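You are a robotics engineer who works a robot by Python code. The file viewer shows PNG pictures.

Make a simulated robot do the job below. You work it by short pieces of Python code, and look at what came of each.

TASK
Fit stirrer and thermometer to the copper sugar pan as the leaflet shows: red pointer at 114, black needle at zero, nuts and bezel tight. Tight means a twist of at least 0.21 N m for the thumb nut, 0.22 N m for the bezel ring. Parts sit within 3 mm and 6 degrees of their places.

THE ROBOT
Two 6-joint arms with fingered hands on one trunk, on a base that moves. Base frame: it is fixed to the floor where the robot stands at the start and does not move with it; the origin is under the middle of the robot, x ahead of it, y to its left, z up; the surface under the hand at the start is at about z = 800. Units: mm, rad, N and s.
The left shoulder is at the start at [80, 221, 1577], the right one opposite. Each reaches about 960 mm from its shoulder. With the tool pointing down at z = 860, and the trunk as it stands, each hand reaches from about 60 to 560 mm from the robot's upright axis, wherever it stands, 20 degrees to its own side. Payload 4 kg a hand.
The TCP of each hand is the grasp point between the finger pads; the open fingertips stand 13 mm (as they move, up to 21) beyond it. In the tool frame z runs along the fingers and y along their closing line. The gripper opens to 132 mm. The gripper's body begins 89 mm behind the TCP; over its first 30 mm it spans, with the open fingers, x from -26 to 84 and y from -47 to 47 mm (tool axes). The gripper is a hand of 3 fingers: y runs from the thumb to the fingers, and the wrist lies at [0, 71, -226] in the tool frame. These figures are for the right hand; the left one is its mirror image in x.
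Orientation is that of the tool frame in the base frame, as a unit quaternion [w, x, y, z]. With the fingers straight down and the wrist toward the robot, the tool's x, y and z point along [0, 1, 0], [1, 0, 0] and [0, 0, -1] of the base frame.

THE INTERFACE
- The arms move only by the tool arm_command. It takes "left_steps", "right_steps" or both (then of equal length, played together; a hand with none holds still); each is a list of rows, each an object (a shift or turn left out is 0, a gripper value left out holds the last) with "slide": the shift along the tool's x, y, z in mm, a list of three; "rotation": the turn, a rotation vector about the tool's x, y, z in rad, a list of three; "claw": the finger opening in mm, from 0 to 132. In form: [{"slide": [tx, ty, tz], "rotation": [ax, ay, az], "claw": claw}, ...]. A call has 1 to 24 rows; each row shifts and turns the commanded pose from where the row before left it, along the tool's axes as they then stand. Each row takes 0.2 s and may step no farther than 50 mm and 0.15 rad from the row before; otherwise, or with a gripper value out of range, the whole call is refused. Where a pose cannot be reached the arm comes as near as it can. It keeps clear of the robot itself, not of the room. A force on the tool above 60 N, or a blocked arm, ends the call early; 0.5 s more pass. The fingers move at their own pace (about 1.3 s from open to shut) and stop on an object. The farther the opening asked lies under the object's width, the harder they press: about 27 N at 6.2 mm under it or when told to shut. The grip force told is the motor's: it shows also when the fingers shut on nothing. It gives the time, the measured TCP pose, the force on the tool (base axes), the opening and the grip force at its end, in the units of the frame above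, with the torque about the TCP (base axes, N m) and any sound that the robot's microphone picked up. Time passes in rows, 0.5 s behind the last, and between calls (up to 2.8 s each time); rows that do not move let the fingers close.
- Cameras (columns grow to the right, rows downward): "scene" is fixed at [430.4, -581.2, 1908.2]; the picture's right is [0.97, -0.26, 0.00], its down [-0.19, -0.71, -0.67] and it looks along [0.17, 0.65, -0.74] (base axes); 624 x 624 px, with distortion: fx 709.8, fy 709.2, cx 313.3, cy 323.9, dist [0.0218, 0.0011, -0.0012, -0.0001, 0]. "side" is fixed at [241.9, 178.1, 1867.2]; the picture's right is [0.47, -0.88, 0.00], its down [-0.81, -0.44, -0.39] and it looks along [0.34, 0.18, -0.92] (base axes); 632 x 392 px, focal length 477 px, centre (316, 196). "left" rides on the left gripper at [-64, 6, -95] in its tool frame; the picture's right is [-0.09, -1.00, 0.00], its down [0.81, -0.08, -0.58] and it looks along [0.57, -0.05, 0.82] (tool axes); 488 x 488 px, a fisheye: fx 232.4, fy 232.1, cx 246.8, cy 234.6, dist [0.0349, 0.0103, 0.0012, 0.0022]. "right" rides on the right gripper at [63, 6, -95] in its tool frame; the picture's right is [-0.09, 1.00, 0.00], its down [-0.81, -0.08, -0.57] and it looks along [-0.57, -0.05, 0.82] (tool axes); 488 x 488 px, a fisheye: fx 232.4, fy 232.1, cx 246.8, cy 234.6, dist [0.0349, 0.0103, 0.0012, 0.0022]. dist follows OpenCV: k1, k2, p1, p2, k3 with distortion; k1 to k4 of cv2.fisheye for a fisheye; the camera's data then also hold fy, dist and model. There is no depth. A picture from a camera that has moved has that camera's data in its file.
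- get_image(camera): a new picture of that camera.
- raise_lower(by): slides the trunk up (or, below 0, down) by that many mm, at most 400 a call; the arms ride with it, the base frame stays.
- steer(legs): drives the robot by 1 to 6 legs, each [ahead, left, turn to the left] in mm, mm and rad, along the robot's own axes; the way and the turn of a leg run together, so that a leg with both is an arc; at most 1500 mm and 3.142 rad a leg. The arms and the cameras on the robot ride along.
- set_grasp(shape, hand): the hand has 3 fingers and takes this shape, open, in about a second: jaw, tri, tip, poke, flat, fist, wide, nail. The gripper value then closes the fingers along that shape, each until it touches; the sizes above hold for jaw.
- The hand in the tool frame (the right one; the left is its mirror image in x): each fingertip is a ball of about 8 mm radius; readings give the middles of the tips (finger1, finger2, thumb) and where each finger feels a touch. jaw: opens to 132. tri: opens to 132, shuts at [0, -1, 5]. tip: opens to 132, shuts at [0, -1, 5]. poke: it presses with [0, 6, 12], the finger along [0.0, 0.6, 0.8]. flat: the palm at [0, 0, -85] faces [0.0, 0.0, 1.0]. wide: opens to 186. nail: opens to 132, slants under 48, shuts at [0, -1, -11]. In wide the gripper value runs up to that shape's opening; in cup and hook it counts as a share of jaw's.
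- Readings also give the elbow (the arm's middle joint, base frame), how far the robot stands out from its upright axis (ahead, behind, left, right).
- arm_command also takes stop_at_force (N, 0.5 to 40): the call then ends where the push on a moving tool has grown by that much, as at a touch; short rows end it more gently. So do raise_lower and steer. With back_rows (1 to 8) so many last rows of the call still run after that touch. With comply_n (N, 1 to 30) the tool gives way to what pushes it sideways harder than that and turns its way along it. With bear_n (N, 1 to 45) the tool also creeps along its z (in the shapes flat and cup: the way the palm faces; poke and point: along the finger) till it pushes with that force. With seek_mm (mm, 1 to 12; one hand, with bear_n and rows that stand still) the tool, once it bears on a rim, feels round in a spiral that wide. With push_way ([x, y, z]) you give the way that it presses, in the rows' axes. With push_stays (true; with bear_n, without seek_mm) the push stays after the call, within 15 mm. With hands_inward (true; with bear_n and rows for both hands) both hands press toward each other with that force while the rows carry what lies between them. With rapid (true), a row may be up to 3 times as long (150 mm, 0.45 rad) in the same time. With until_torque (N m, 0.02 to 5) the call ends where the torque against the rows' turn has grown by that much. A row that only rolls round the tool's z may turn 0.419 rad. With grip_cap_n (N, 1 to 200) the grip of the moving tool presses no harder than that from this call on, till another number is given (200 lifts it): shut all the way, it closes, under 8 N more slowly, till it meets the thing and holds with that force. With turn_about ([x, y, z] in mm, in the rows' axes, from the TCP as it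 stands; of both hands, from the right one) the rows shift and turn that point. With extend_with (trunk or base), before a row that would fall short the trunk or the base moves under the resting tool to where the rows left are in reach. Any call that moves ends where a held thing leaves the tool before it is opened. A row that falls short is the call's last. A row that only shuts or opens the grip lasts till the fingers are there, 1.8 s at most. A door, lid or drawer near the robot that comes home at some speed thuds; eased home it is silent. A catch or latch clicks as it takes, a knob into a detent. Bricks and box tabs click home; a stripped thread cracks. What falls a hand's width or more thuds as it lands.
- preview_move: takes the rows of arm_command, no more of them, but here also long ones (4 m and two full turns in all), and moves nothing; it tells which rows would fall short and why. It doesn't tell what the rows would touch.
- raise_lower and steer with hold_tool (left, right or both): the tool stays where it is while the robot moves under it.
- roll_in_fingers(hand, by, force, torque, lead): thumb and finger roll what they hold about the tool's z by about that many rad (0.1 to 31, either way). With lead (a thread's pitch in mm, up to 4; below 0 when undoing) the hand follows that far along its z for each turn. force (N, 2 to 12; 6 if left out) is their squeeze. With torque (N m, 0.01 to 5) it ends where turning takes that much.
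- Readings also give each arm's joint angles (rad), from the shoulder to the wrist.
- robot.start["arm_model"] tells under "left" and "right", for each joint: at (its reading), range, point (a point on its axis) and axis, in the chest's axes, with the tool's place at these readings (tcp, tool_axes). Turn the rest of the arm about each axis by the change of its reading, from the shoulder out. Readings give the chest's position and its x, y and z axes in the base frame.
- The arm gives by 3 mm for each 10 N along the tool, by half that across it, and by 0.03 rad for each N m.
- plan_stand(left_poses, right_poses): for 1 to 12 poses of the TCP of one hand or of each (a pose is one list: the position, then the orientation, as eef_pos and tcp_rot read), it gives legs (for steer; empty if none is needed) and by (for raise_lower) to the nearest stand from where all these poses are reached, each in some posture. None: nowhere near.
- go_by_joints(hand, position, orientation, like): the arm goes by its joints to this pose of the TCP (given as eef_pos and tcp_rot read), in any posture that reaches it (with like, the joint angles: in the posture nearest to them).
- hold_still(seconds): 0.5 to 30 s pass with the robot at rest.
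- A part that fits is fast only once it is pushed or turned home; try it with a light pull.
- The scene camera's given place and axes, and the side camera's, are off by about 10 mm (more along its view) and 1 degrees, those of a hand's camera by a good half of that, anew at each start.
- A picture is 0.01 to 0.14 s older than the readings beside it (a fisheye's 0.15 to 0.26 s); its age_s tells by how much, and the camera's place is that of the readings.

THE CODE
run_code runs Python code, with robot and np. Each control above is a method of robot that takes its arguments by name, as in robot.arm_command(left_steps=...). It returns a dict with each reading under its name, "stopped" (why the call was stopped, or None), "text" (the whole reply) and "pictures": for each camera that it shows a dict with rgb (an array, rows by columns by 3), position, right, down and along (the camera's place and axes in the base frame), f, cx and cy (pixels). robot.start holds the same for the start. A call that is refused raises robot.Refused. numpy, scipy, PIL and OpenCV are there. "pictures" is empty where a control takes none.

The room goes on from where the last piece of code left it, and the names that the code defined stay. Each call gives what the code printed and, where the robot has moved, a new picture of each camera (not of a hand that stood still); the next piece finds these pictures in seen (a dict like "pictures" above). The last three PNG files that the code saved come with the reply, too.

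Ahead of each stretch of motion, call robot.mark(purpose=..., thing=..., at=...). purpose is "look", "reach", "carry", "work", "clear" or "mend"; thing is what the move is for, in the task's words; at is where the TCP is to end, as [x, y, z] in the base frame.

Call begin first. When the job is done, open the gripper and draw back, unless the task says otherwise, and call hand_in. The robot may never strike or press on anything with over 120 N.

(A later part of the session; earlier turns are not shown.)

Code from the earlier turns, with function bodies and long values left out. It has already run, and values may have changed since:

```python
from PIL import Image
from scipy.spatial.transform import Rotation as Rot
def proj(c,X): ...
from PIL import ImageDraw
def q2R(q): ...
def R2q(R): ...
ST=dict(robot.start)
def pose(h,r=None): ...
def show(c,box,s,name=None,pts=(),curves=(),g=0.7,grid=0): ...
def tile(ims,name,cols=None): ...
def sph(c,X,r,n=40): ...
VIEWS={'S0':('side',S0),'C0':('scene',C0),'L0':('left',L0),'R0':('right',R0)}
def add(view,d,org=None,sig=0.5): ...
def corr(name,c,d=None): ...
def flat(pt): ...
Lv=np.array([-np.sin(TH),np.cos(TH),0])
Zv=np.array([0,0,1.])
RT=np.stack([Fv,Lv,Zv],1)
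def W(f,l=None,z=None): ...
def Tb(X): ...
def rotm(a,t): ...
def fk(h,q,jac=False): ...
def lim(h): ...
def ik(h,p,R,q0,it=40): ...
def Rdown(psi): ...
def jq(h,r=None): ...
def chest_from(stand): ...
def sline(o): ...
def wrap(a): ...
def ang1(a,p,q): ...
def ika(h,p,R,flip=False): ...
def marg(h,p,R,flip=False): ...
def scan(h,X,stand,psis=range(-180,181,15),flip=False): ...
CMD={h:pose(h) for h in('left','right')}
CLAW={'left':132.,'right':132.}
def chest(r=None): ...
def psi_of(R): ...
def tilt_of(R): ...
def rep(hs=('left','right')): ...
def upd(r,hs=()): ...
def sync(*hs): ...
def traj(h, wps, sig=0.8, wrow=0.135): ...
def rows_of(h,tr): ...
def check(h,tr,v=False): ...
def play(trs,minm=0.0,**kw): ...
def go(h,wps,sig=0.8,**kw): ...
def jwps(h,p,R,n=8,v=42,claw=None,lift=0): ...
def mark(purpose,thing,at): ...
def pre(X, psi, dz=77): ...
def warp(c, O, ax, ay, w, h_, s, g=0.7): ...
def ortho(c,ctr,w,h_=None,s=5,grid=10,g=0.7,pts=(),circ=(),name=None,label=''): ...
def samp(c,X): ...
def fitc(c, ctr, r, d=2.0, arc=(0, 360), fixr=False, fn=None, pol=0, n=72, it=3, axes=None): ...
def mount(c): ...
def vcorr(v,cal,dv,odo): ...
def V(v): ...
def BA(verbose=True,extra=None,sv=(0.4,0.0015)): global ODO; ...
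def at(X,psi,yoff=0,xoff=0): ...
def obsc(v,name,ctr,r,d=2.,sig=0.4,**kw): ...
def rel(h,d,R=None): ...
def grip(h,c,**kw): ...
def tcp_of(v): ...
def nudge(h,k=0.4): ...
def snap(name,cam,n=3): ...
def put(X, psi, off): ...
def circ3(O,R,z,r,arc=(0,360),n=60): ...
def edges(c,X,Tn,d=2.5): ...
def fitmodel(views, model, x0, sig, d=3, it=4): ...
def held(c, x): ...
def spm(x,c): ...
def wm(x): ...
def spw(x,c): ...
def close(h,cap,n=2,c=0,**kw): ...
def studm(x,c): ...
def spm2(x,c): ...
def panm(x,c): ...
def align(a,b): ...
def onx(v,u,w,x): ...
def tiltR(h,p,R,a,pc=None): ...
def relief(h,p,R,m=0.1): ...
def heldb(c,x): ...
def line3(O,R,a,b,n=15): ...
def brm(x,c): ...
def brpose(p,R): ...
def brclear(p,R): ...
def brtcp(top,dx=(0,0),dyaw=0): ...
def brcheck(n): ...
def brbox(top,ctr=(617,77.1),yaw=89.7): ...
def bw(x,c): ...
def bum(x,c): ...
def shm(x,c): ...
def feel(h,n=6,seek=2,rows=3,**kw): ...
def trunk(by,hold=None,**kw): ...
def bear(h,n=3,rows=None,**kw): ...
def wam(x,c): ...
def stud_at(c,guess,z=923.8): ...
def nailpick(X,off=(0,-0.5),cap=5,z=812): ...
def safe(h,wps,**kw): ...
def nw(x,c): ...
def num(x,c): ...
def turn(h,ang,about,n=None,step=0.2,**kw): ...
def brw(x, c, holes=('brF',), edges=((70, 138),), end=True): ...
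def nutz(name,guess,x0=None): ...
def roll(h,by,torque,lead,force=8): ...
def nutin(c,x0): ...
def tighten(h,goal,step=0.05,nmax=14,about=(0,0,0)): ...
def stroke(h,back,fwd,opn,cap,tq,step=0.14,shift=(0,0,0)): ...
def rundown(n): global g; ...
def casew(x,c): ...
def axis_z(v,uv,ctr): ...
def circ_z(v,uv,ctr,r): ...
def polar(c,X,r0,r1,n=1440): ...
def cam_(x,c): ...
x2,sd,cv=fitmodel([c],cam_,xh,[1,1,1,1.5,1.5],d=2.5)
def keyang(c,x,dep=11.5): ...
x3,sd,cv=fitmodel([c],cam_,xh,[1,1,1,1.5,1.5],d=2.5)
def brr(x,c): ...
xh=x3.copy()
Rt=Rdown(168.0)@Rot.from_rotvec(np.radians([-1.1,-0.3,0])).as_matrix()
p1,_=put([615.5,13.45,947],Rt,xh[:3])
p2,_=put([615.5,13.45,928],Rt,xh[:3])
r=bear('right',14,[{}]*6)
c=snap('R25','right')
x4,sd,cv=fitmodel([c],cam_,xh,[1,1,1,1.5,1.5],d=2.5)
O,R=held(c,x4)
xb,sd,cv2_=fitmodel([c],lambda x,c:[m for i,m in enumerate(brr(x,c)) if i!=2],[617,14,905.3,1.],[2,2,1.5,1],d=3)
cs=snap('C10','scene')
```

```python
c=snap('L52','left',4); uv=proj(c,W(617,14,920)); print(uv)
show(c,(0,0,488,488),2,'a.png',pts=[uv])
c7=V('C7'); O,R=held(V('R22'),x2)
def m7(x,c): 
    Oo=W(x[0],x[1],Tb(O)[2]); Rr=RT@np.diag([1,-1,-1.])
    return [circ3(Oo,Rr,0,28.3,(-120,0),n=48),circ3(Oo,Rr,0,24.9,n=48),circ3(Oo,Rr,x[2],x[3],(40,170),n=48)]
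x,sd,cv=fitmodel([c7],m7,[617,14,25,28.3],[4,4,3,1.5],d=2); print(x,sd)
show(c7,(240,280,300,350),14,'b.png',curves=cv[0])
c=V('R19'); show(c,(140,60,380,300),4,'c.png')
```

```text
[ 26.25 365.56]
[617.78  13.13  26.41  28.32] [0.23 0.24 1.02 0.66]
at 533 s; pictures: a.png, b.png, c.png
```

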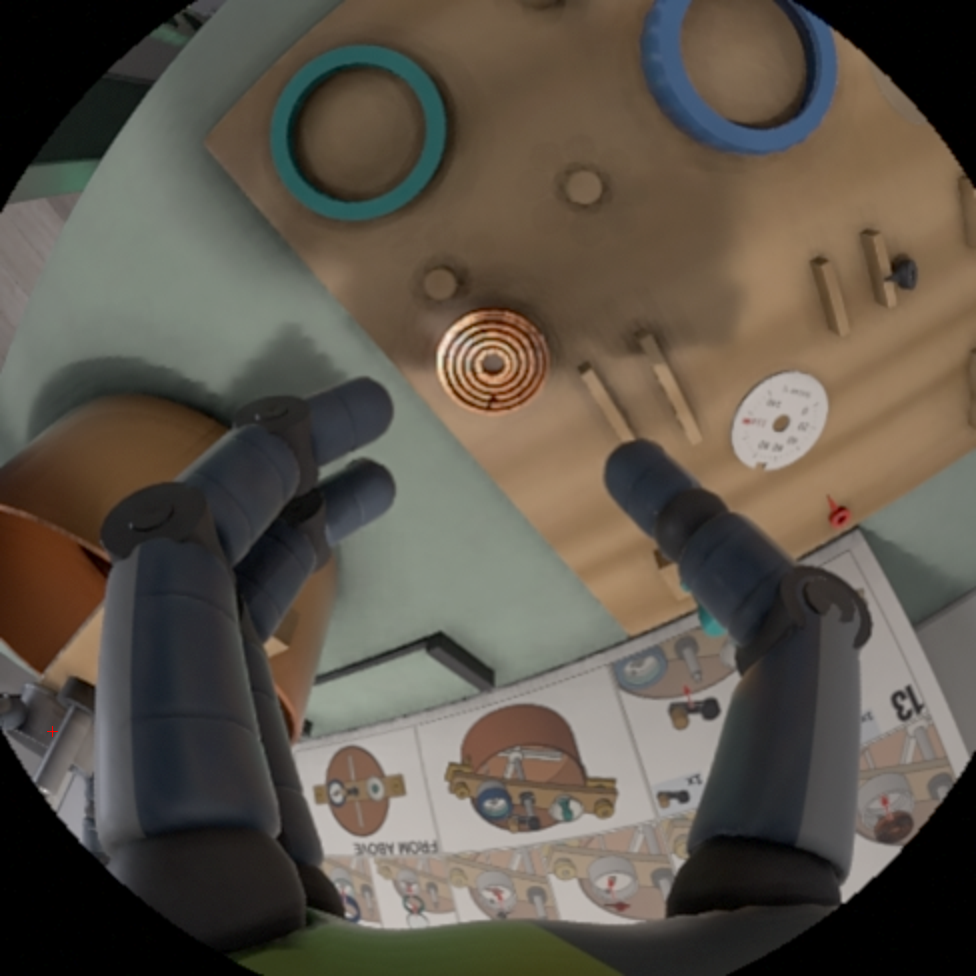

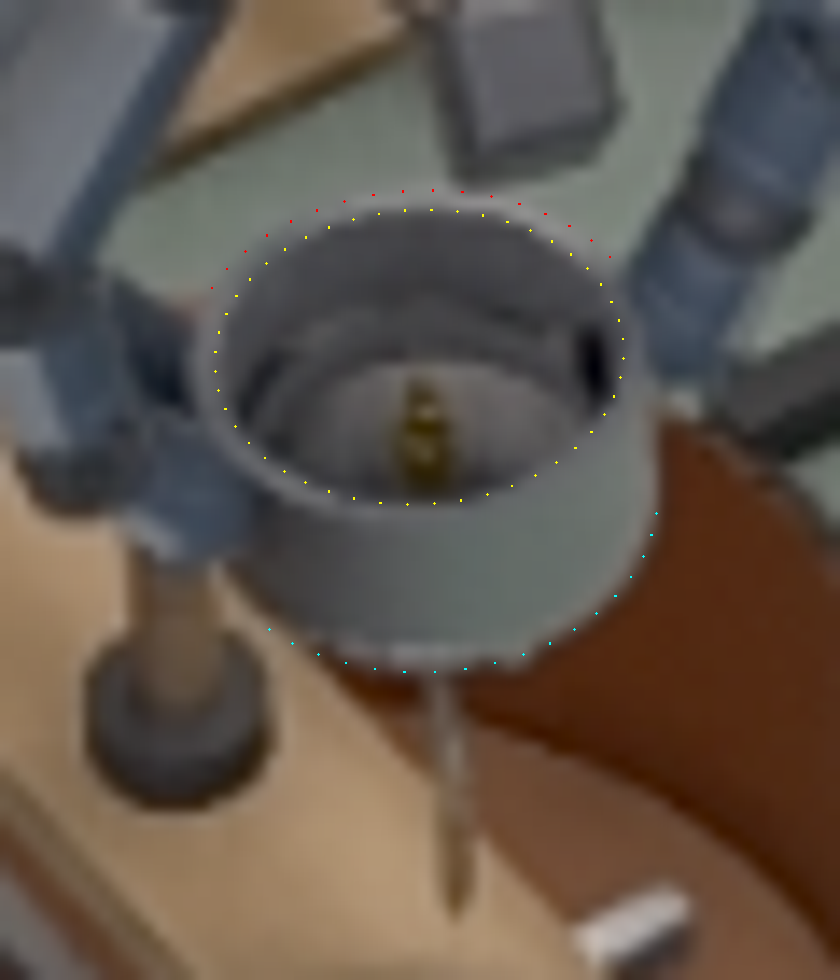

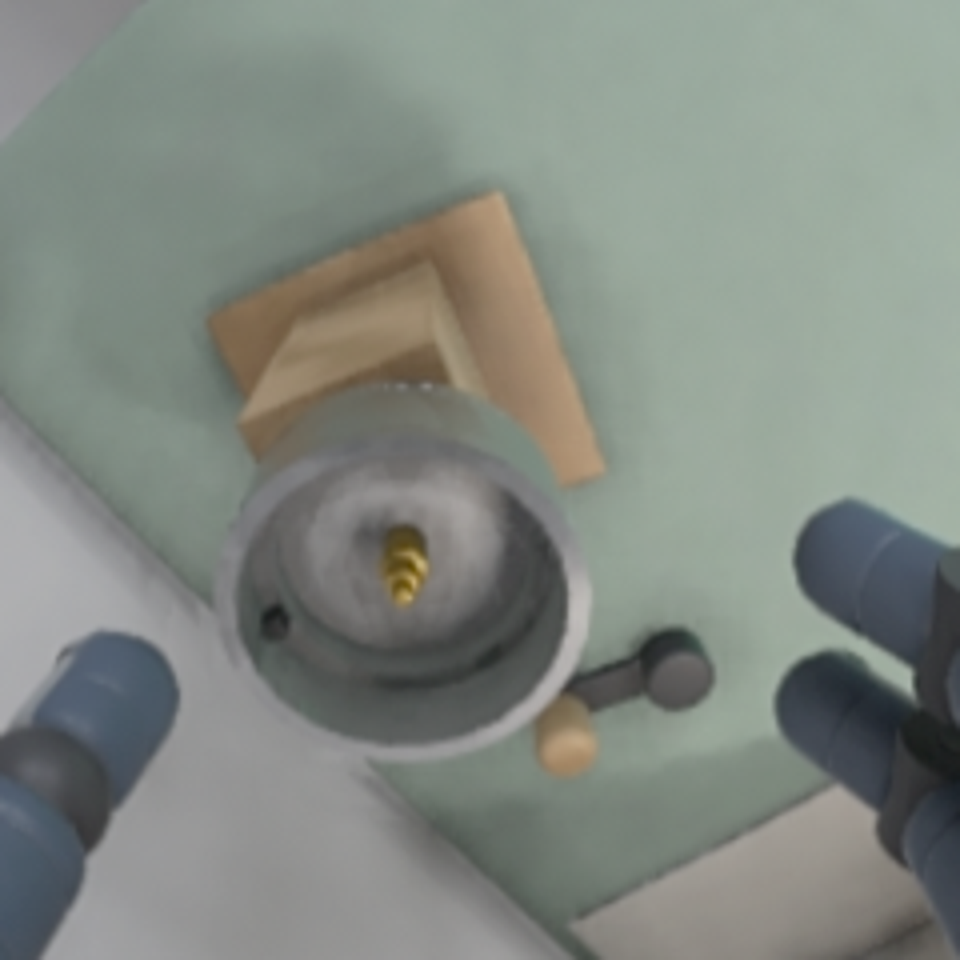

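```python
c19,c20,c21=V('R19'),V('R20'),V('R21')
def stm(x,c):
    B=RT@rotm(Zv,np.radians(75.7+x[3])); O=W(x[0],x[1],x[2]); a,w=x[4],x[5]
    out=[line3(O,B,(-a,-w+2,0),(-a,w-2,0),12),line3(O,B,(-a+1,w,0),(-a+6,w,0),4),line3(O,B,(-a+1,-w,0),(-a+6,-w,0),4)]
    if c['tool'][0][2]>1000: out+=[circ3(O,B,0,x[6],(80,280),n=30),circ3(O-B[:,0]*20.8,B,0,x[7],n=24),line3(O,B,(-a+1,w,0),(-4,w,0),10),line3(O,B,(-a+1,-w,0),(-4,-w,0),10)]
    return out
x,sd,cv=fitmodel([c19,c21],stm,[946.1,-305.1,894,0,31,16.5,6.5,3.7],[2,2,4,1,2,1,.5,.5],d=3); print(x,sd)
xr,sd,cvr=fitmodel([c19],lambda x,c:[circ3(W(x[:3]),RT,0,28.3,n=72),circ3(W(x[:3]),RT,0,24.9,n=72)],[946,-305,919],[3,3,4],d=3); print(xr,sd)
tile([show(c19,(180,90,310,260),5,curves=cv[0]+cvr[0]),show(c21,(200,90,330,260),5,curves=cv[1])],'a.png')
c=V('L52'); im=show(c,(0,330,60,410),12,'b.png',g=0.6)
```

```text
[ 946.6  -304.91  890.08   -0.16   28.78   18.23    6.36    3.78] [0.23 0.28 1.5  0.33 0.18 0.14 0.15 0.11]
[ 946.56 -303.6   918.2 ] [0.08 0.09 0.16]
at 533 s; pictures: a.png, b.png
```

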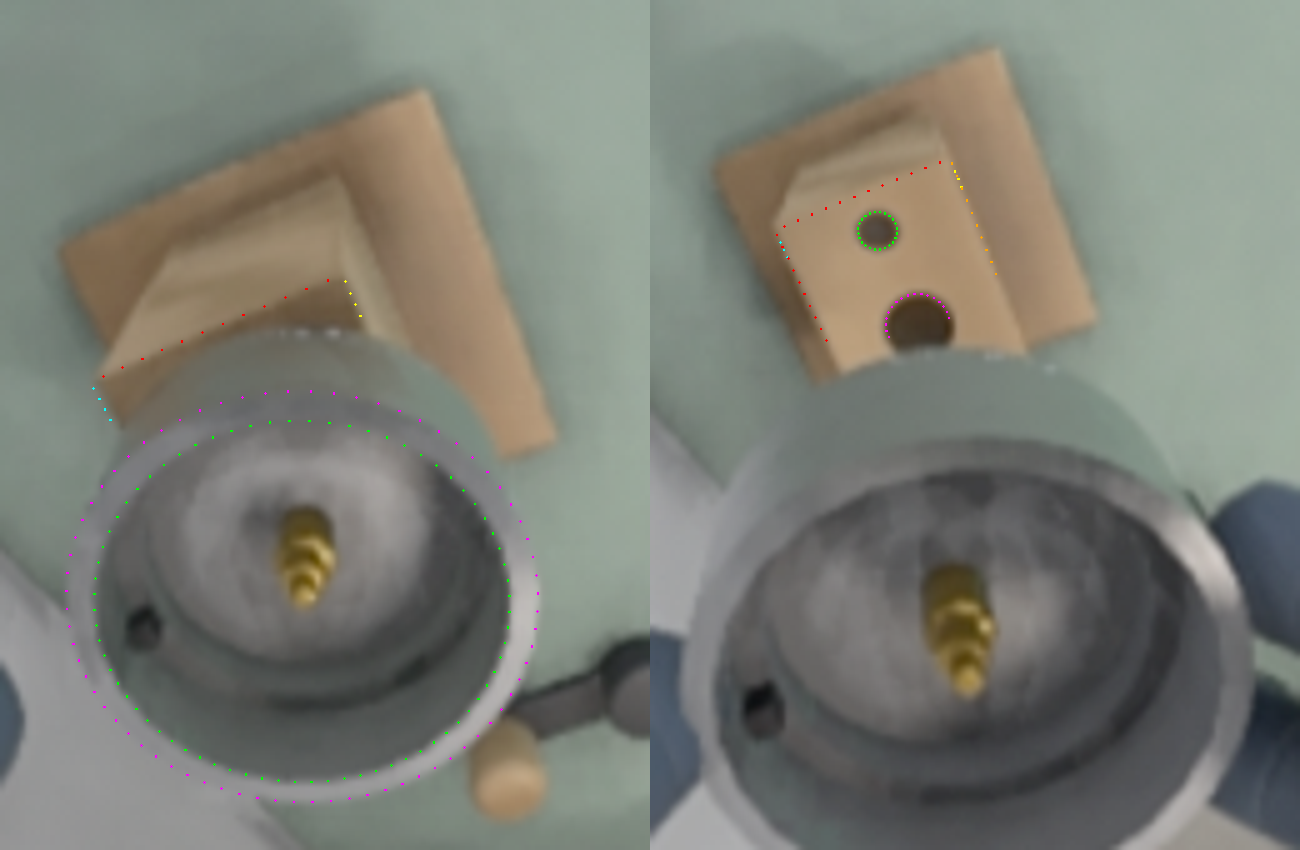

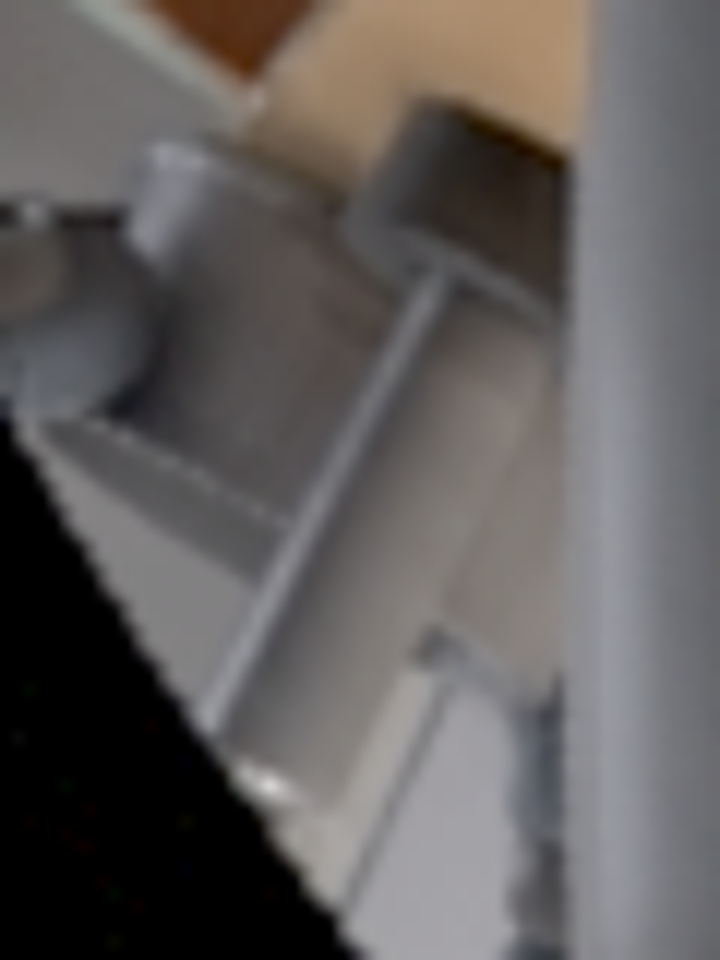

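```python
r=upd(robot.arm_command(right_steps=[{'slide':[0,0,-2.0]},{'slide':[0,0,-2.0]},{},{},{}])); CMD['right']=(CMD['right'][0]+Zv*4,CMD['right'][1]); rep(('right',)); print(r['right_mean force'])
c=snap('R26','right'); x4,sd,cv=fitmodel([c],cam_,xh,[1,1,1,1.5,1.5],d=2.5); print(x4); O,R=held(c,x4); print('rim',Tb(O))
xb,sd,cv2_=fitmodel([c],lambda x,c:[m for i,m in enumerate(brr(x,c)) if i!=2],[617,14,905.3,1.],[2,2,1.5,1],d=3); print(xb,sd,Tb(O)[2]-xb[2])
```

```text
right T [618.9  15.7 928.3] psi 167.7 tilt 1.2 d_cmd [ 0.  -1.  -4.4] 0.5 deg F [-1.6 -0.2  6.3] Tq [ 0.02 -0.01  0.02] gap 48.4 grip 17.6
[-1.76, -0.23, 6.03]
[ 1.31  1.26 -3.81  1.55  1.23]
rim [617.47  15.64 936.53]
[617.67  13.44 909.23   0.86] [0.06 0.11 0.28 0.05] 27.30049013675705
at 534 s; pictures: scene, side
```

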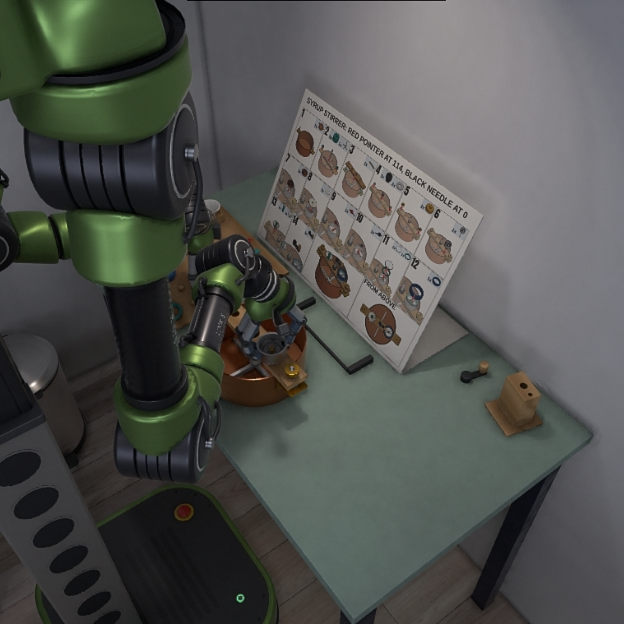

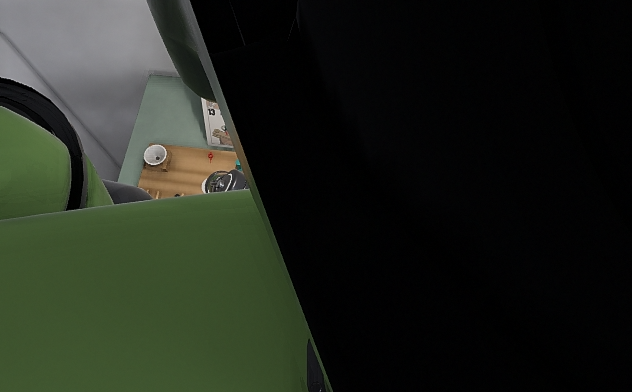

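```python
r=upd(robot.arm_command(right_steps=[{'slide':[0,0,-2.5]},{'slide':[0,0,-2.5]},{},{},{}])); CMD['right']=(CMD['right'][0]+Zv*1,CMD['right'][1]); rep(('right',)); print(r['right_mean force'])
c=snap('R26','right'); x4,sd,cv=fitmodel([c],cam_,xh,[1,1,1,1.5,1.5],d=2.5); print(x4); O,R=held(c,x4); print('rim',Tb(O))
xb,sd,cv2_=fitmodel([c],lambda x,c:[m for i,m in enumerate(brr(x,c)) if i!=2],[617,14,908,1.],[2,2,3,1],d=3); print(xb,sd,Tb(O)[2]-xb[2])
```

```text
right T [618.1  16.7 931.9] psi 167.7 tilt 1.2 d_cmd [-0.9  0.  -1.8] 0.5 deg F [ 0.5 -0.4 -0.8] Tq [0.01 0.03 0.  ] gap 48.4 grip 18.3
[0.12, -0.04, -0.73]
[ 1.34  1.03 -3.22  1.15  0.61]
rim [617.67  15.57 936.94]
[617.83  13.78 907.58   0.84] [0.06 0.12 0.28 0.05] 29.355535869536197
at 535 s; pictures: scene, side
```

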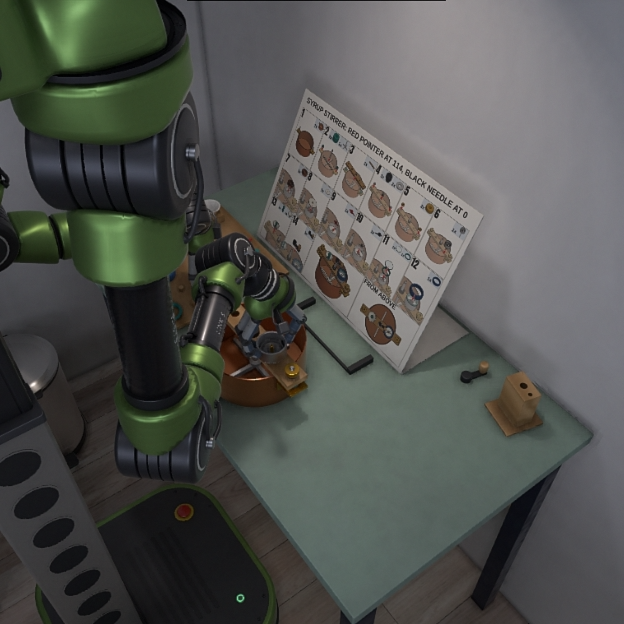

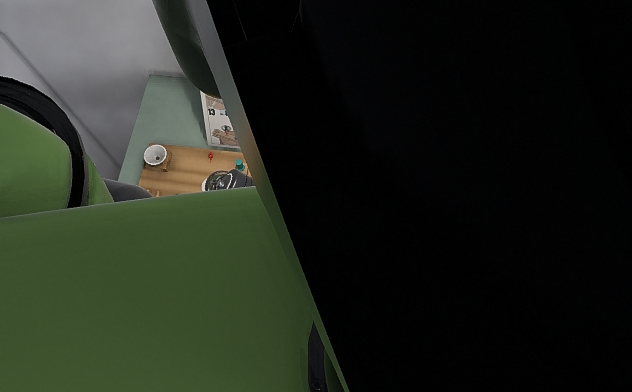

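```python
LO=W(840,409,803); ax=-Lv; ay=W(143,0,330); ay=ay/np.linalg.norm(ay); nrm=np.cross(ax,ay)
def leafres(c,X):
    a=proj(c,X); b=proj(c,X+ax); d=proj(c,X+ay); ok=(20<a[0]<c['rgb'].shape[1]-20)and(20<a[1]<c['rgb'].shape[0]-20) and (X-c['position'])@c['along']>0
    return np.linalg.svd(np.stack([b-a,d-a]))[1][1] if ok else 0
cen={}
for i in range(6): cen[i+1]=LO+ax*(50+83*i)+ay*270; cen[i+7]=LO+ax*(50+83*i)+ay*165
cen[13]=LO+ax*50+ay*60; cen[14]=LO+ax*133+ay*60; cen[15]=LO+ax*258+ay*60; cen[16]=LO+ax*425+ay*60
VV={v:V(v) for v in VIEWS}
best={k:sorted([(round(leafres(c,X),2),v) for v,c in VV.items()],reverse=True)[:6] for k,X in cen.items()}
for k in best: print(k,best[k])
ims=[]
for k in(4,6):
    for s_,v in best[k][:4]:
        im=Image.fromarray(warp(VV[v],cen[k],ax,ay,100,120,4.5,0.8)); ImageDraw.Draw(im).text((2,2),v,fill='red'); ims.append(im)
tile(ims,'a.png',4)
```

```text
1 [(np.float64(0.7), 'L13'), (np.float64(0.7), 'L12'), (np.float64(0.7), 'L11'), (np.float64(0.7), 'L10'), (np.float64(0.68), 'L2'), (np.float64(0.61), 'L35')]
7 [(np.float64(0.85), 'L46'), (np.float64(0.83), 'L52'), (np.float64(0.83), 'L51'), (np.float64(0.73), 'L13'), (np.float64(0.73), 'L12'), (np.float64(0.73), 'L11')]
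2 [(np.float64(0.71), 'L26'), (np.float64(0.65), 'L35'), (np.float64(0.63), 'L36'), (np.float64(0.57), 'L2'), (np.float64(0.57), 'L1'), (np.float64(0.52), 'R14')]
8 [(np.float64(1.51), 'L7'), (np.float64(1.03), 'L33'), (np.float64(0.79), 'L52'), (np.float64(0.79), 'L51'), (np.float64(0.74), 'L28'), (np.float64(0.74), 'L27')]
3 [(np.float64(0.66), 'L35'), (np.float64(0.55), 'R26'), (np.float64(0.55), 'R25'), (np.float64(0.55), 'R24'), (np.float64(0.54), 'R23'), (np.float64(0.54), 'L1')]
9 [(np.float64(0.84), 'L20'), (np.float64(0.73), 'L28'), (np.float64(0.73), 'L27'), (np.float64(0.73), 'L26'), (np.float64(0.7), 'R15'), (np.float64(0.7), 'L35')]
4 [(np.float64(0.8), 'L20'), (np.float64(0.67), 'L41'), (np.float64(0.65), 'R22'), (np.float64(0.64), 'R7'), (np.float64(0.49), 'L1'), (np.float64(0.44), 'S1')]
10 [(np.float64(1.57), 'R10'), (np.float64(0.85), 'R14'), (np.float64(0.76), 'L20'), (np.float64(0.74), 'L40'), (np.float64(0.73), 'R25'), (np.float64(0.73), 'R24')]
5 [(np.float64(0.66), 'R7'), (np.float64(0.65), 'L20'), (np.float64(0.57), 'L5'), (np.float64(0.55), 'L40'), (np.float64(0.55), 'L39'), (np.float64(0.54), 'L45')]
11 [(np.float64(1.35), 'R13'), (np.float64(1.18), 'R10'), (np.float64(0.8), 'L19'), (np.float64(0.79), 'L18'), (np.float64(0.78), 'L48'), (np.float64(0.74), 'L17')]
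6 [(np.float64(0.73), 'L48'), (np.float64(0.72), 'L49'), (np.float64(0.65), 'R7'), (np.float64(0.62), 'L16'), (np.float64(0.61), 'L19'), (np.float64(0.61), 'L18')]
12 [(np.float64(0.83), 'L30'), (np.float64(0.76), 'L49'), (np.float64(0.75), 'L48'), (np.float64(0.74), 'R10'), (np.float64(0.7), 'R9'), (np.float64(0.7), 'R8')]
13 [(np.float64(1.92), 'L24'), (np.float64(1.92), 'L23'), (np.float64(1.76), 'L7'), (np.float64(1.73), 'L25'), (np.float64(1.69), 'L21'), (np.float64(1.68), 'L22')]
14 [(np.float64(1.75), 'L24'), (np.float64(1.75), 'L23'), (np.float64(1.61), 'L25'), (np.float64(1.57), 'L22'), (np.float64(1.44), 'L7'), (np.float64(1.12), 'L34')]
15 [(np.float64(2.4), 'R11'), (np.float64(1.24), 'R13'), (np.float64(0.9), 'R10'), (np.float64(0.8), 'L6'), (np.float64(0.77), 'L43'), (np.float64(0.76), 'L42')]
16 [(np.float64(0.83), 'R25'), (np.float64(0.83), 'R24'), (np.float64(0.82), 'R26'), (np.float64(0.82), 'L32'), (np.float64(0.82), 'L31'), (np.float64(0.81), 'R14')]
at 535 s; pictures: a.png
```

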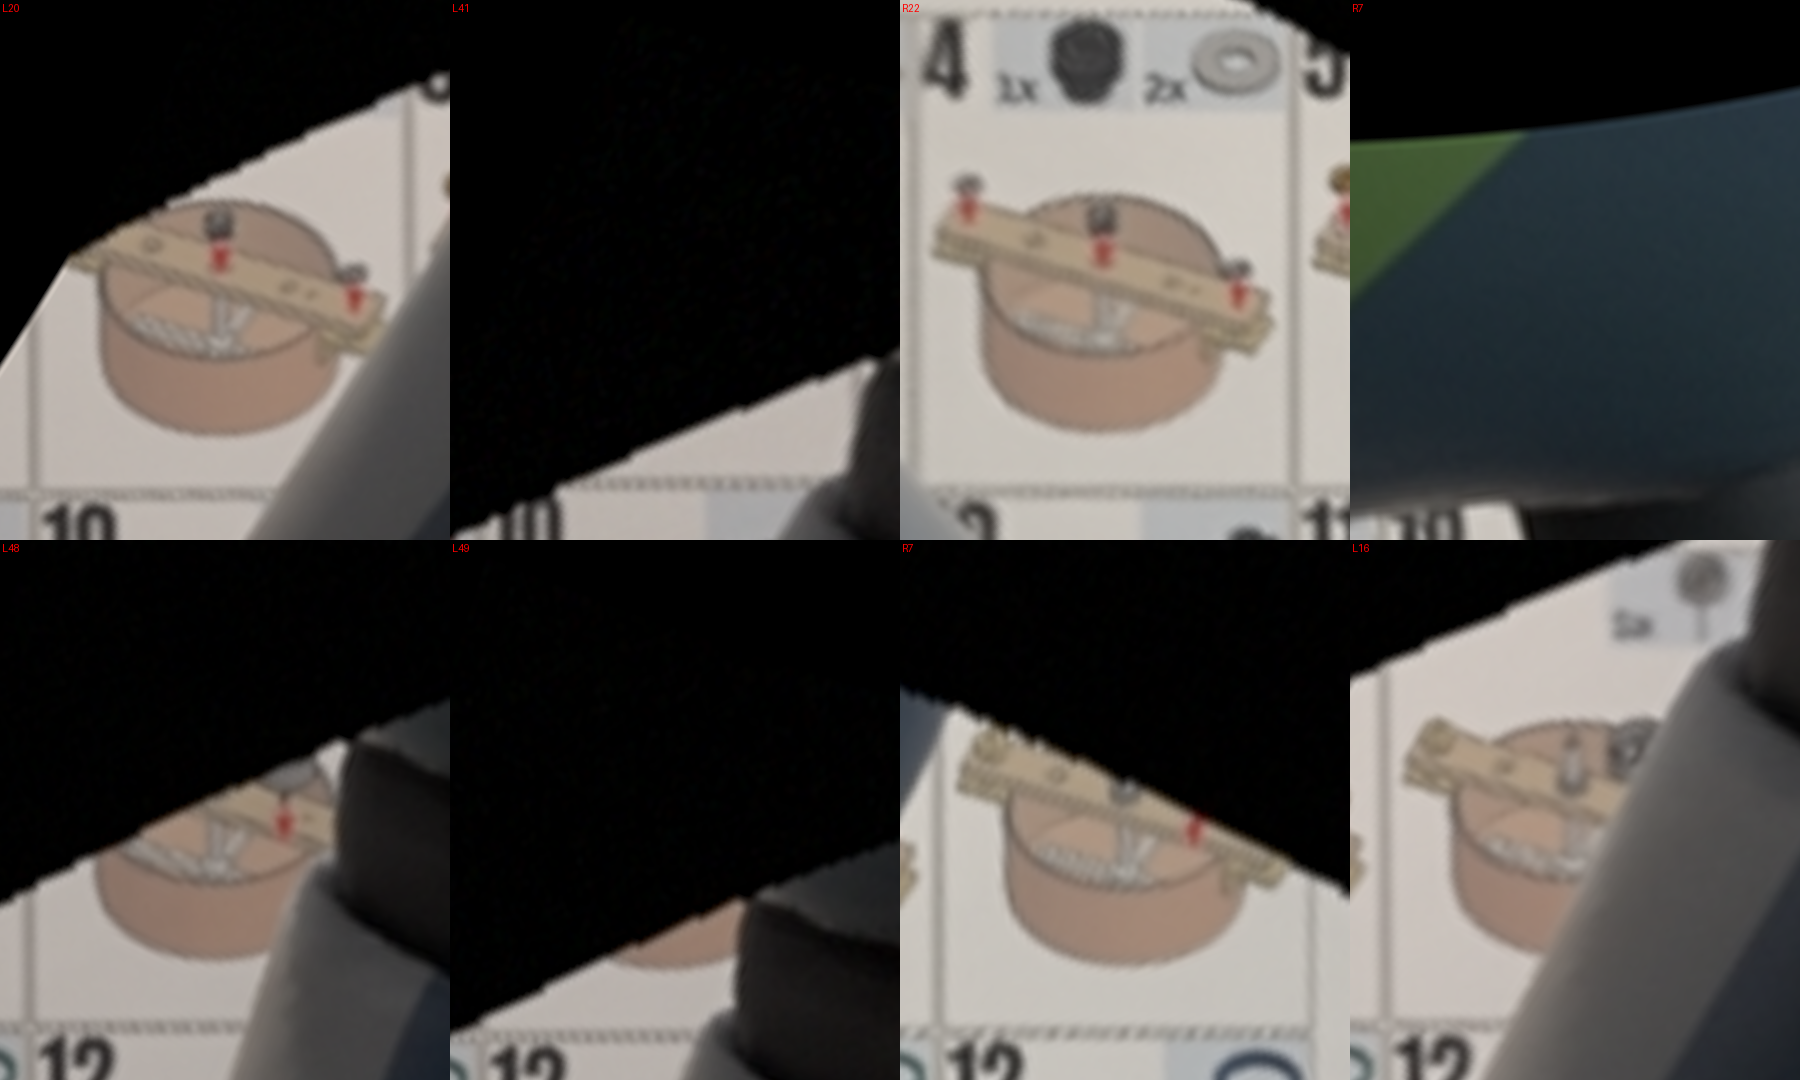

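```python
mark('work','thermometer case',CMD['right'][0]-Zv*5)
r=bear('right',26,[{}]*9,grip_cap_n=30); print(r['text'].split('\n')[0],[l for l in r['text'].split('\n') if 'sound' in l or 'heard' in l])
c=snap('R27','right'); x4,sd,cv=fitmodel([c],cam_,xh,[1,1,2,1.5,1.5],d=3); print(x4); O,R=held(c,x4); print('rim',Tb(O))
xb,sd,cv2_=fitmodel([c],lambda x,c:[m for i,m in enumerate(brr(x,c)) if i!=2],[617.7,14,906,1.],[2,2,3,1],d=3); print(xb,sd,Tb(O)[2]-xb[2])
```

```text
right T [620.6  17.2 927.6] psi 167.8 tilt 1.1 d_cmd [1.7 0.5 0. ] 0.8 deg F [-1.  -5.  24.3] Tq [-0.02  0.14  0.03] gap 48.4 grip 26.4
[[12.2, 32.2, 4.4], [-13.0, 30.6, 5.0], [-0.4, -31.1, 2.7]] [[10.2, 27.9, 3.9], [-9.9, 25.9, 3.7], [0.7, -25.5, 3.8]] [0.93, -3.46, 19.48]
clock: 537.2 []
[ 1.56  1.96 -5.34  1.21  1.34]
rim [616.75  15.55 932.98]
[616.7   14.07 905.94   0.78] [0.06 0.1  0.27 0.05] 27.035082749813455
at 537 s; pictures: scene, right, side
```

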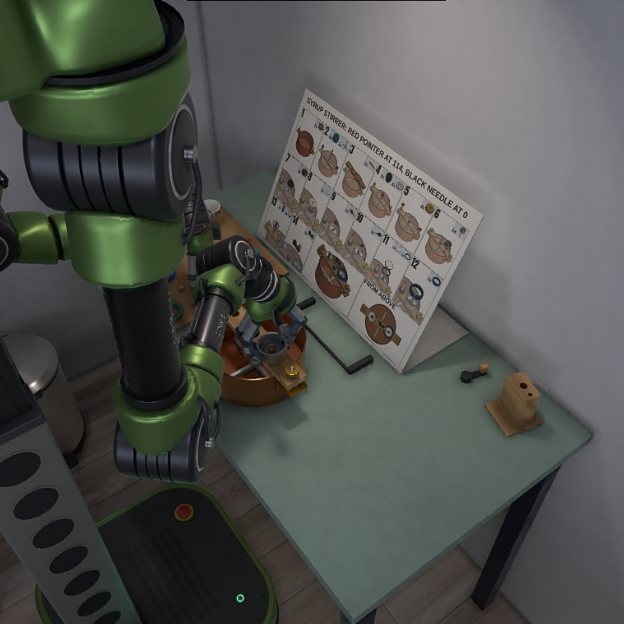

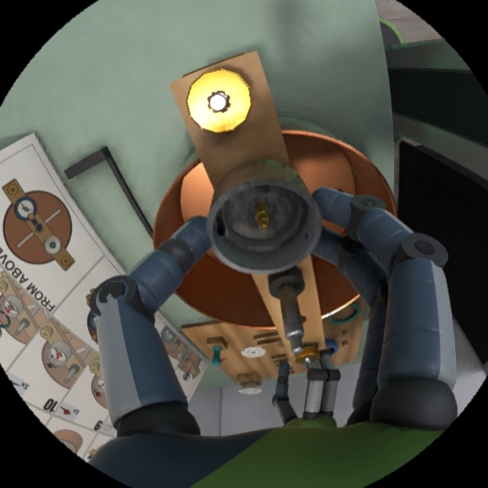

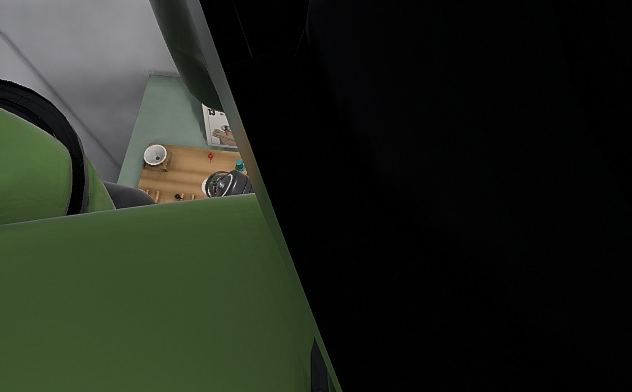

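```python
mark('clear','thermometer case',W(650,-150,985))
r=upd(robot.arm_command(right_steps=[{'slide':[0,0,-5.0]},{'slide':[0,0,-5.0]},{'claw':72},{'slide':[0,0,-8.],'claw':78},{'slide':[0,0,-16.],'claw':84},{'slide':[0,0,-16.],'claw':90},{'slide':[0,0,-8.]}])); CLAW['right']=90
sync('right'); rep(('right',)); c=snap('R28','right')
safe('right',[(W(635,-60,988),Rdown(172),25,100),(W(650,-150,985),Rdown(178),25,110)])
c=snap('R29','right'); cs=snap('C11','scene')
tile([show(V('R28'),(150,60,350,300),4),show(c,(160,180,360,420),4)],'a.png')
```

```text
right T [620.3  16.9 975.3] psi 168.0 tilt 1.1 d_cmd [0. 0. 0.] 0.0 deg F [-0.1  0.4  0.7] Tq [0.02 0.01 0.  ] gap 88.0 grip 0.1
right T [ 649.3 -150.6  985.3] psi 177.8 tilt 0.2 d_cmd [-0.7 -0.6  0.3] 0.3 deg F [ 0.1 -0.7  0.2] Tq [ 0.02  0.03 -0.01] gap 110.0 grip 0.1
at 542 s; pictures: scene, right, side, a.png
```

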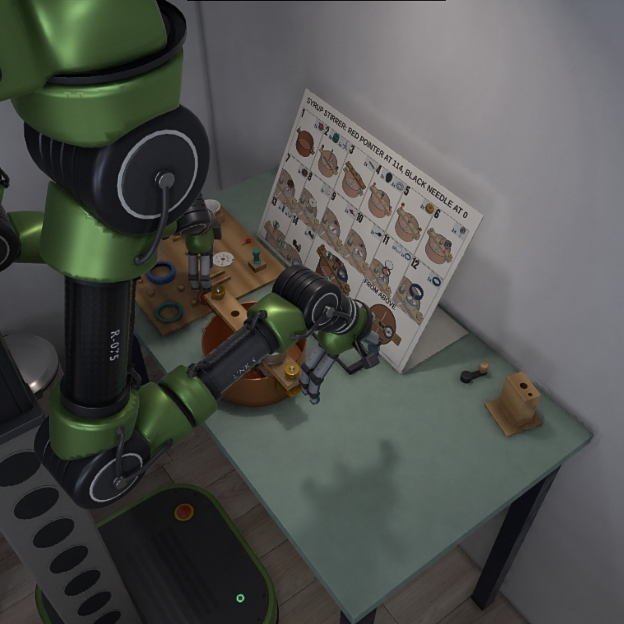

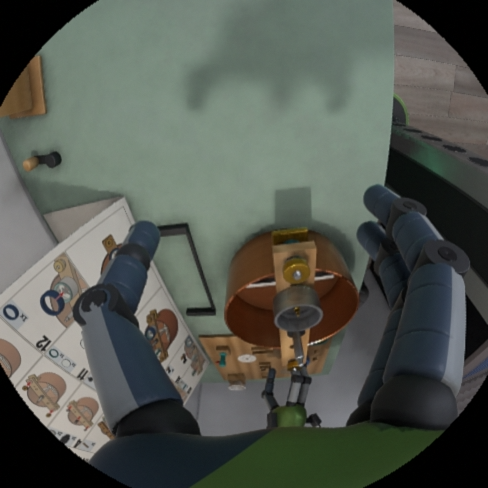

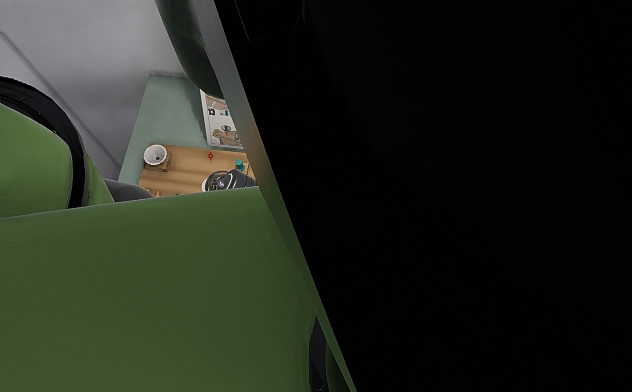

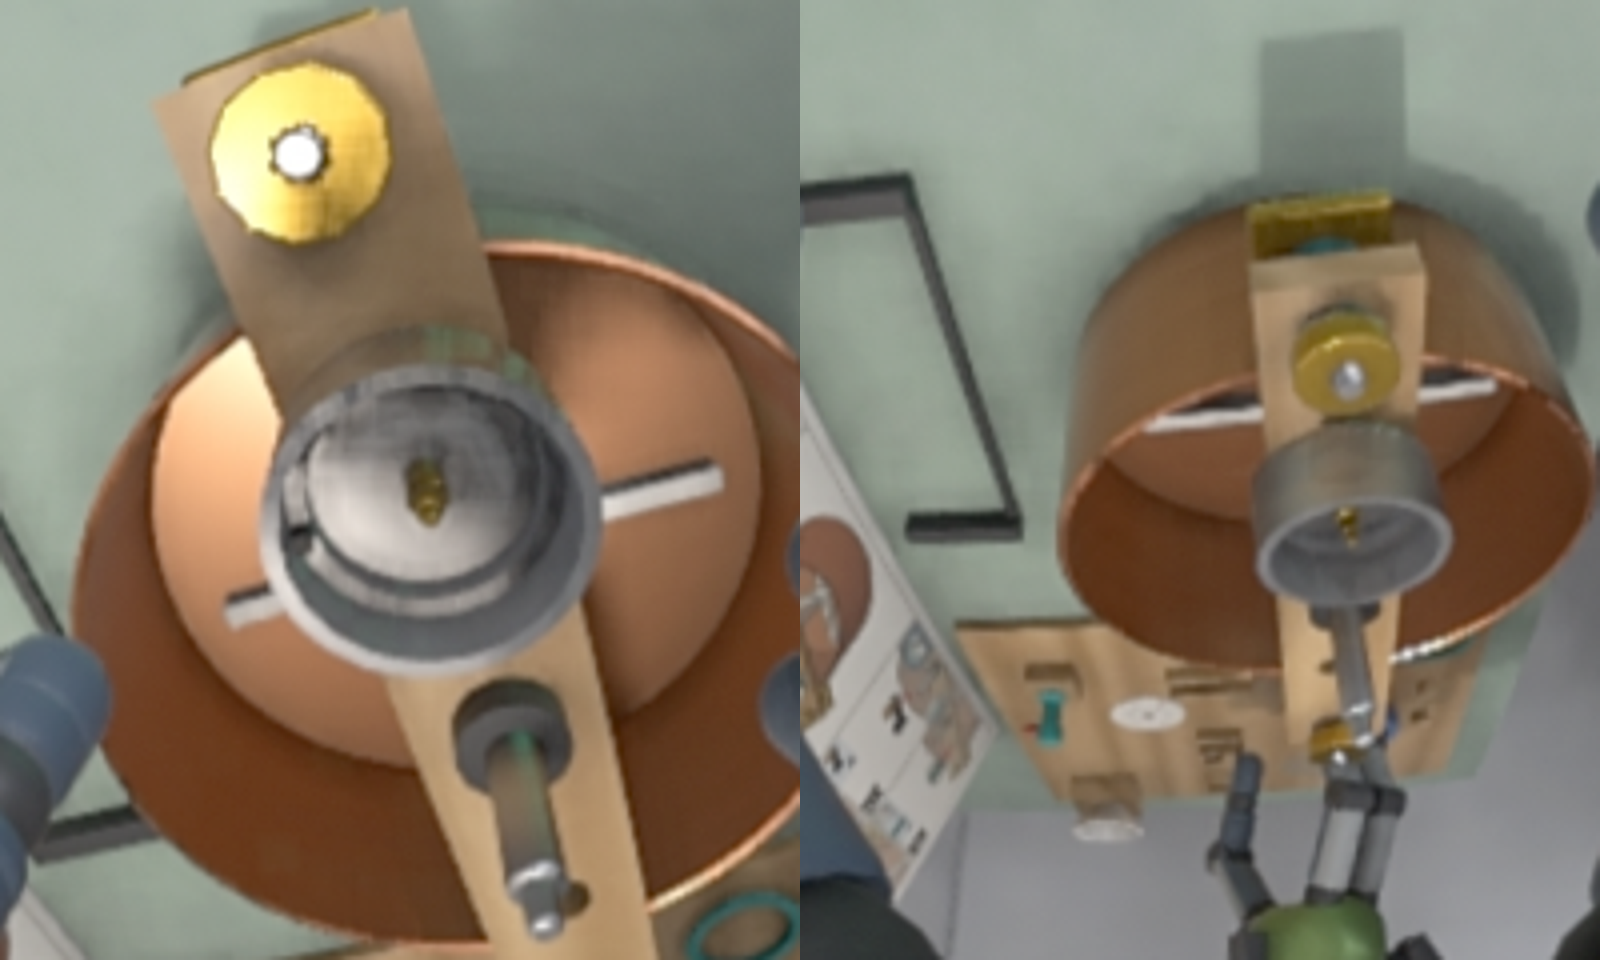

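```python
ims=[]
for k,vs in((7,('L46','L52')),(8,('L7','L33','L52')),(9,('L20','L28','R15')),(10,('R10','R14','R25','R23'))):
    for v in vs:
        im=Image.fromarray(warp(VV[v],cen[k],ax,ay,95,115,4,0.8)); ImageDraw.Draw(im).text((2,2),v,fill='red'); ims.append(im)
tile(ims,'a.png',4)
c=V('L52'); a=fitc(c,(634.7,291.2,817.5),17.6,d=2); print(a)
ortho(c,(a[0][0],a[0][1],817.5),80,s=11,circ=[(a[0][0],a[0][1],a[1])],name='b.png')
```

```text
(array([635.68, 290.07, 817.5 ]), np.float64(17.25313469543916), 0.2844983513429562, np.float64(1.0))
at 542 s; pictures: a.png, b.png
```

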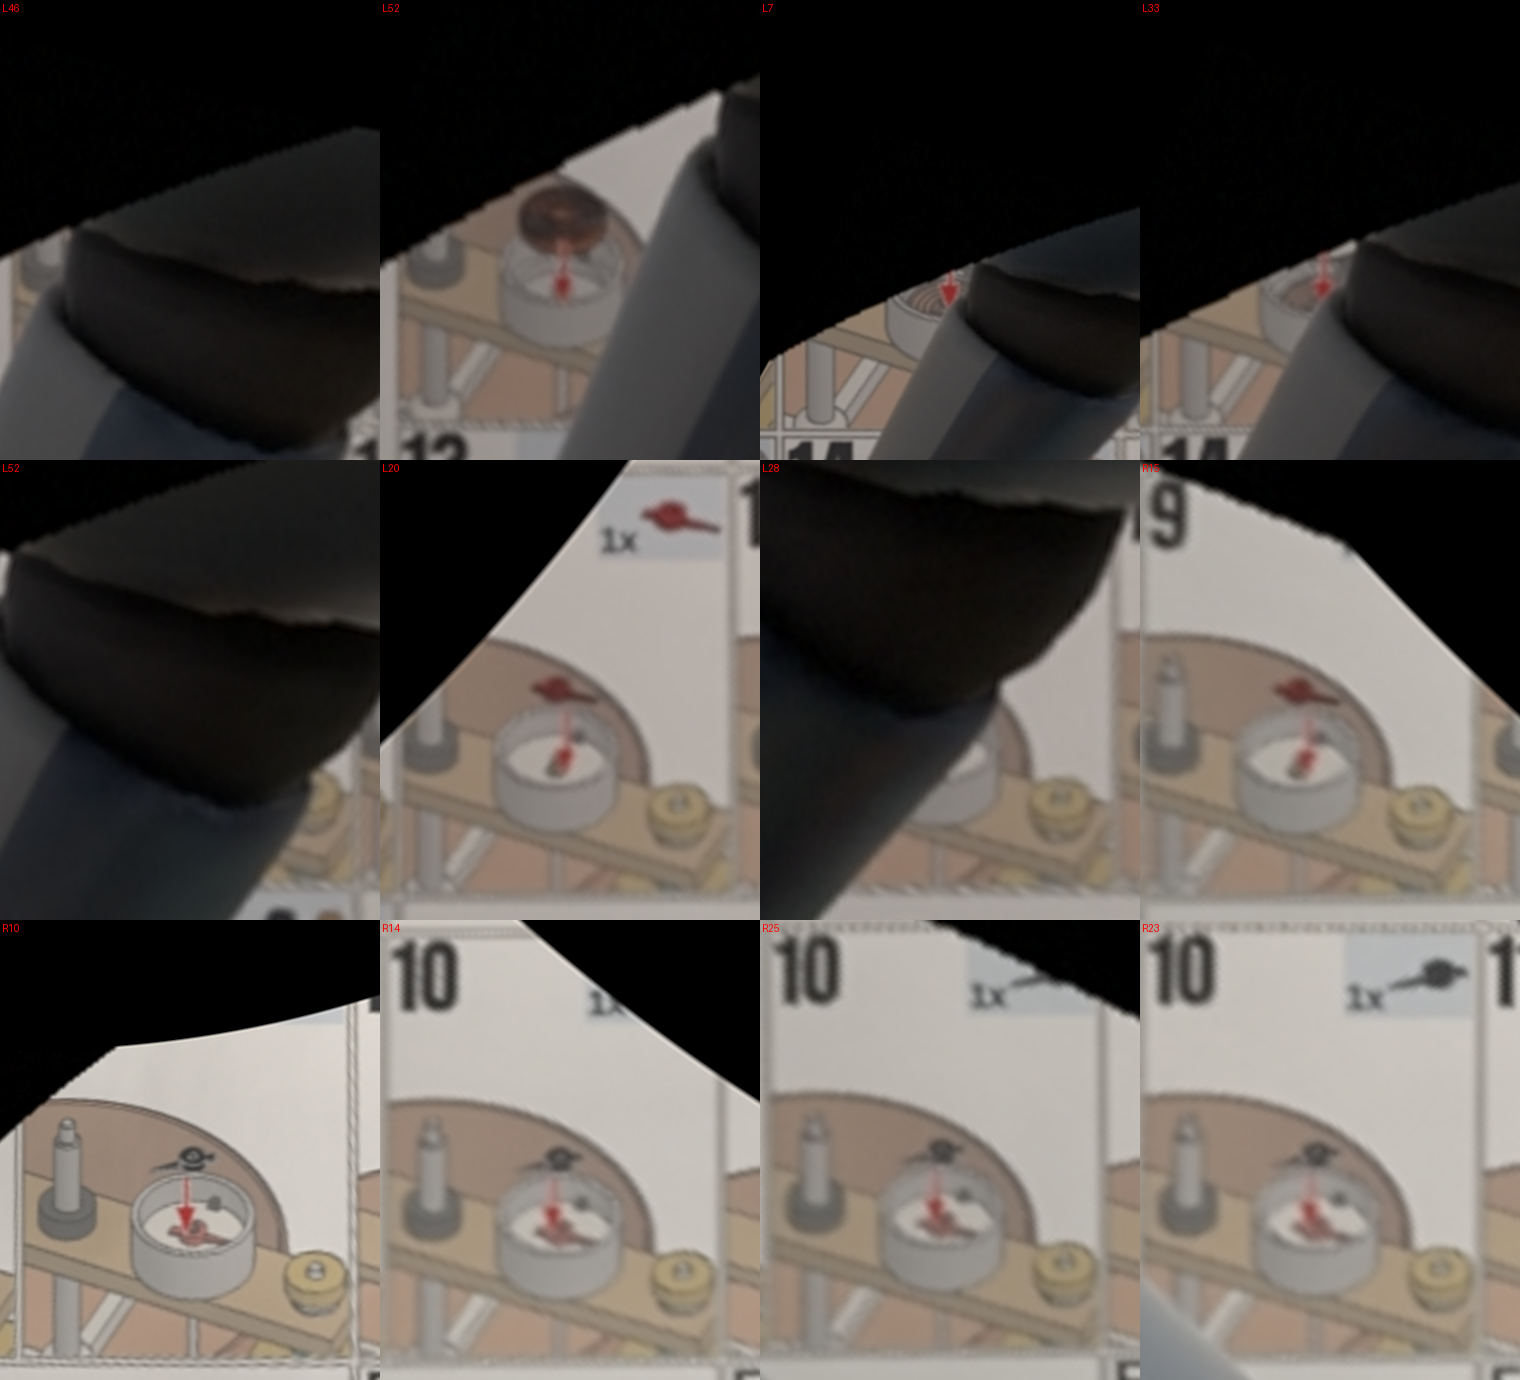

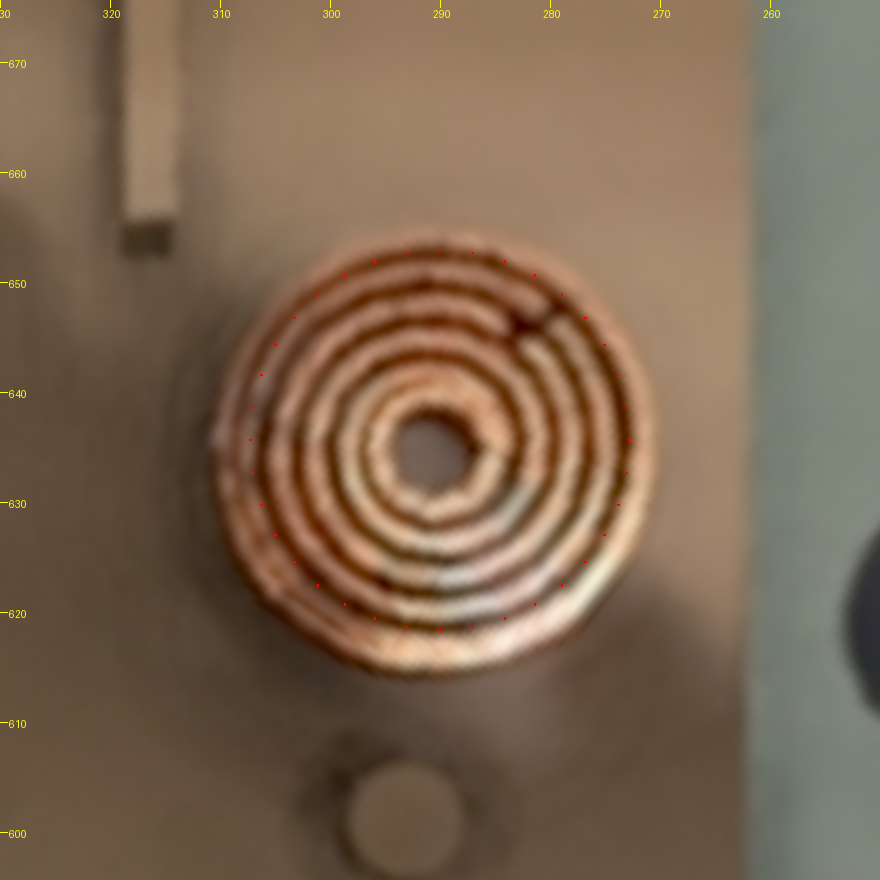

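```python
c=V('L52'); a=fitc(c,(634.5,290.7,817.5),20.1,d=1.3); h_=fitc(c,(634.7,290.8,817.5),4.2,d=1.0); print(a,h_)
mark('reach','coil',W(634.6,292,825))
p,R=put([634.6,290.7,846],-105,(0,1.3,0))
safe('left',[(p+Zv*12,R,14,43),(p,R,8,43)],sig=0.6)
c=snap('L53','left'); a=fitc(c,(634.5,290.7,817.5),20.1,d=1.5,arc=(-90,120)); h_=fitc(c,(634.7,290.8,817.5),4.2,d=1.3); print(a,h_); print(ST['left_fingertips'])
ortho(c,(635,291,817.5),110,s=8,circ=[(a[0][0],a[0][1],a[1]),(h_[0][0],h_[0][1],h_[1])],name='b.png')
cr=snap('R30','right'); show(cr,(250,330,340,440),9,'a.png')
```

```text
(array([633.77, 290.73, 817.5 ]), np.float64(19.22926120888531), 0.20713271464903843, np.float64(1.0)) (array([634.59, 290.68, 817.5 ]), np.float64(4.100063750197016), 0.15952286649406483, np.float64(1.0))
left T [635.4 292.1 846.8] psi -104.9 tilt 0.3 d_cmd [0.5 0.2 0.8] 0.4 deg F [0.5 0.4 0.5] Tq [-0.03  0.   -0.01] gap 43.0 grip 0.0
(array([632.9, 291.6, 817.5]), np.float64(18.89497983461893), 0.09397200217291092, np.float64(0.9761904761904762)) (array([632.53, 291.03, 817.5 ]), np.float64(4.119616221742007), 0.1037125259610329, np.float64(1.0))
[[-11.8, 29.9, 4.9], [12.0, 29.5, 5.1], [-0.2, -31.0, 3.5]]
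at 544 s; pictures: scene, left, side, b.png, a.png
```

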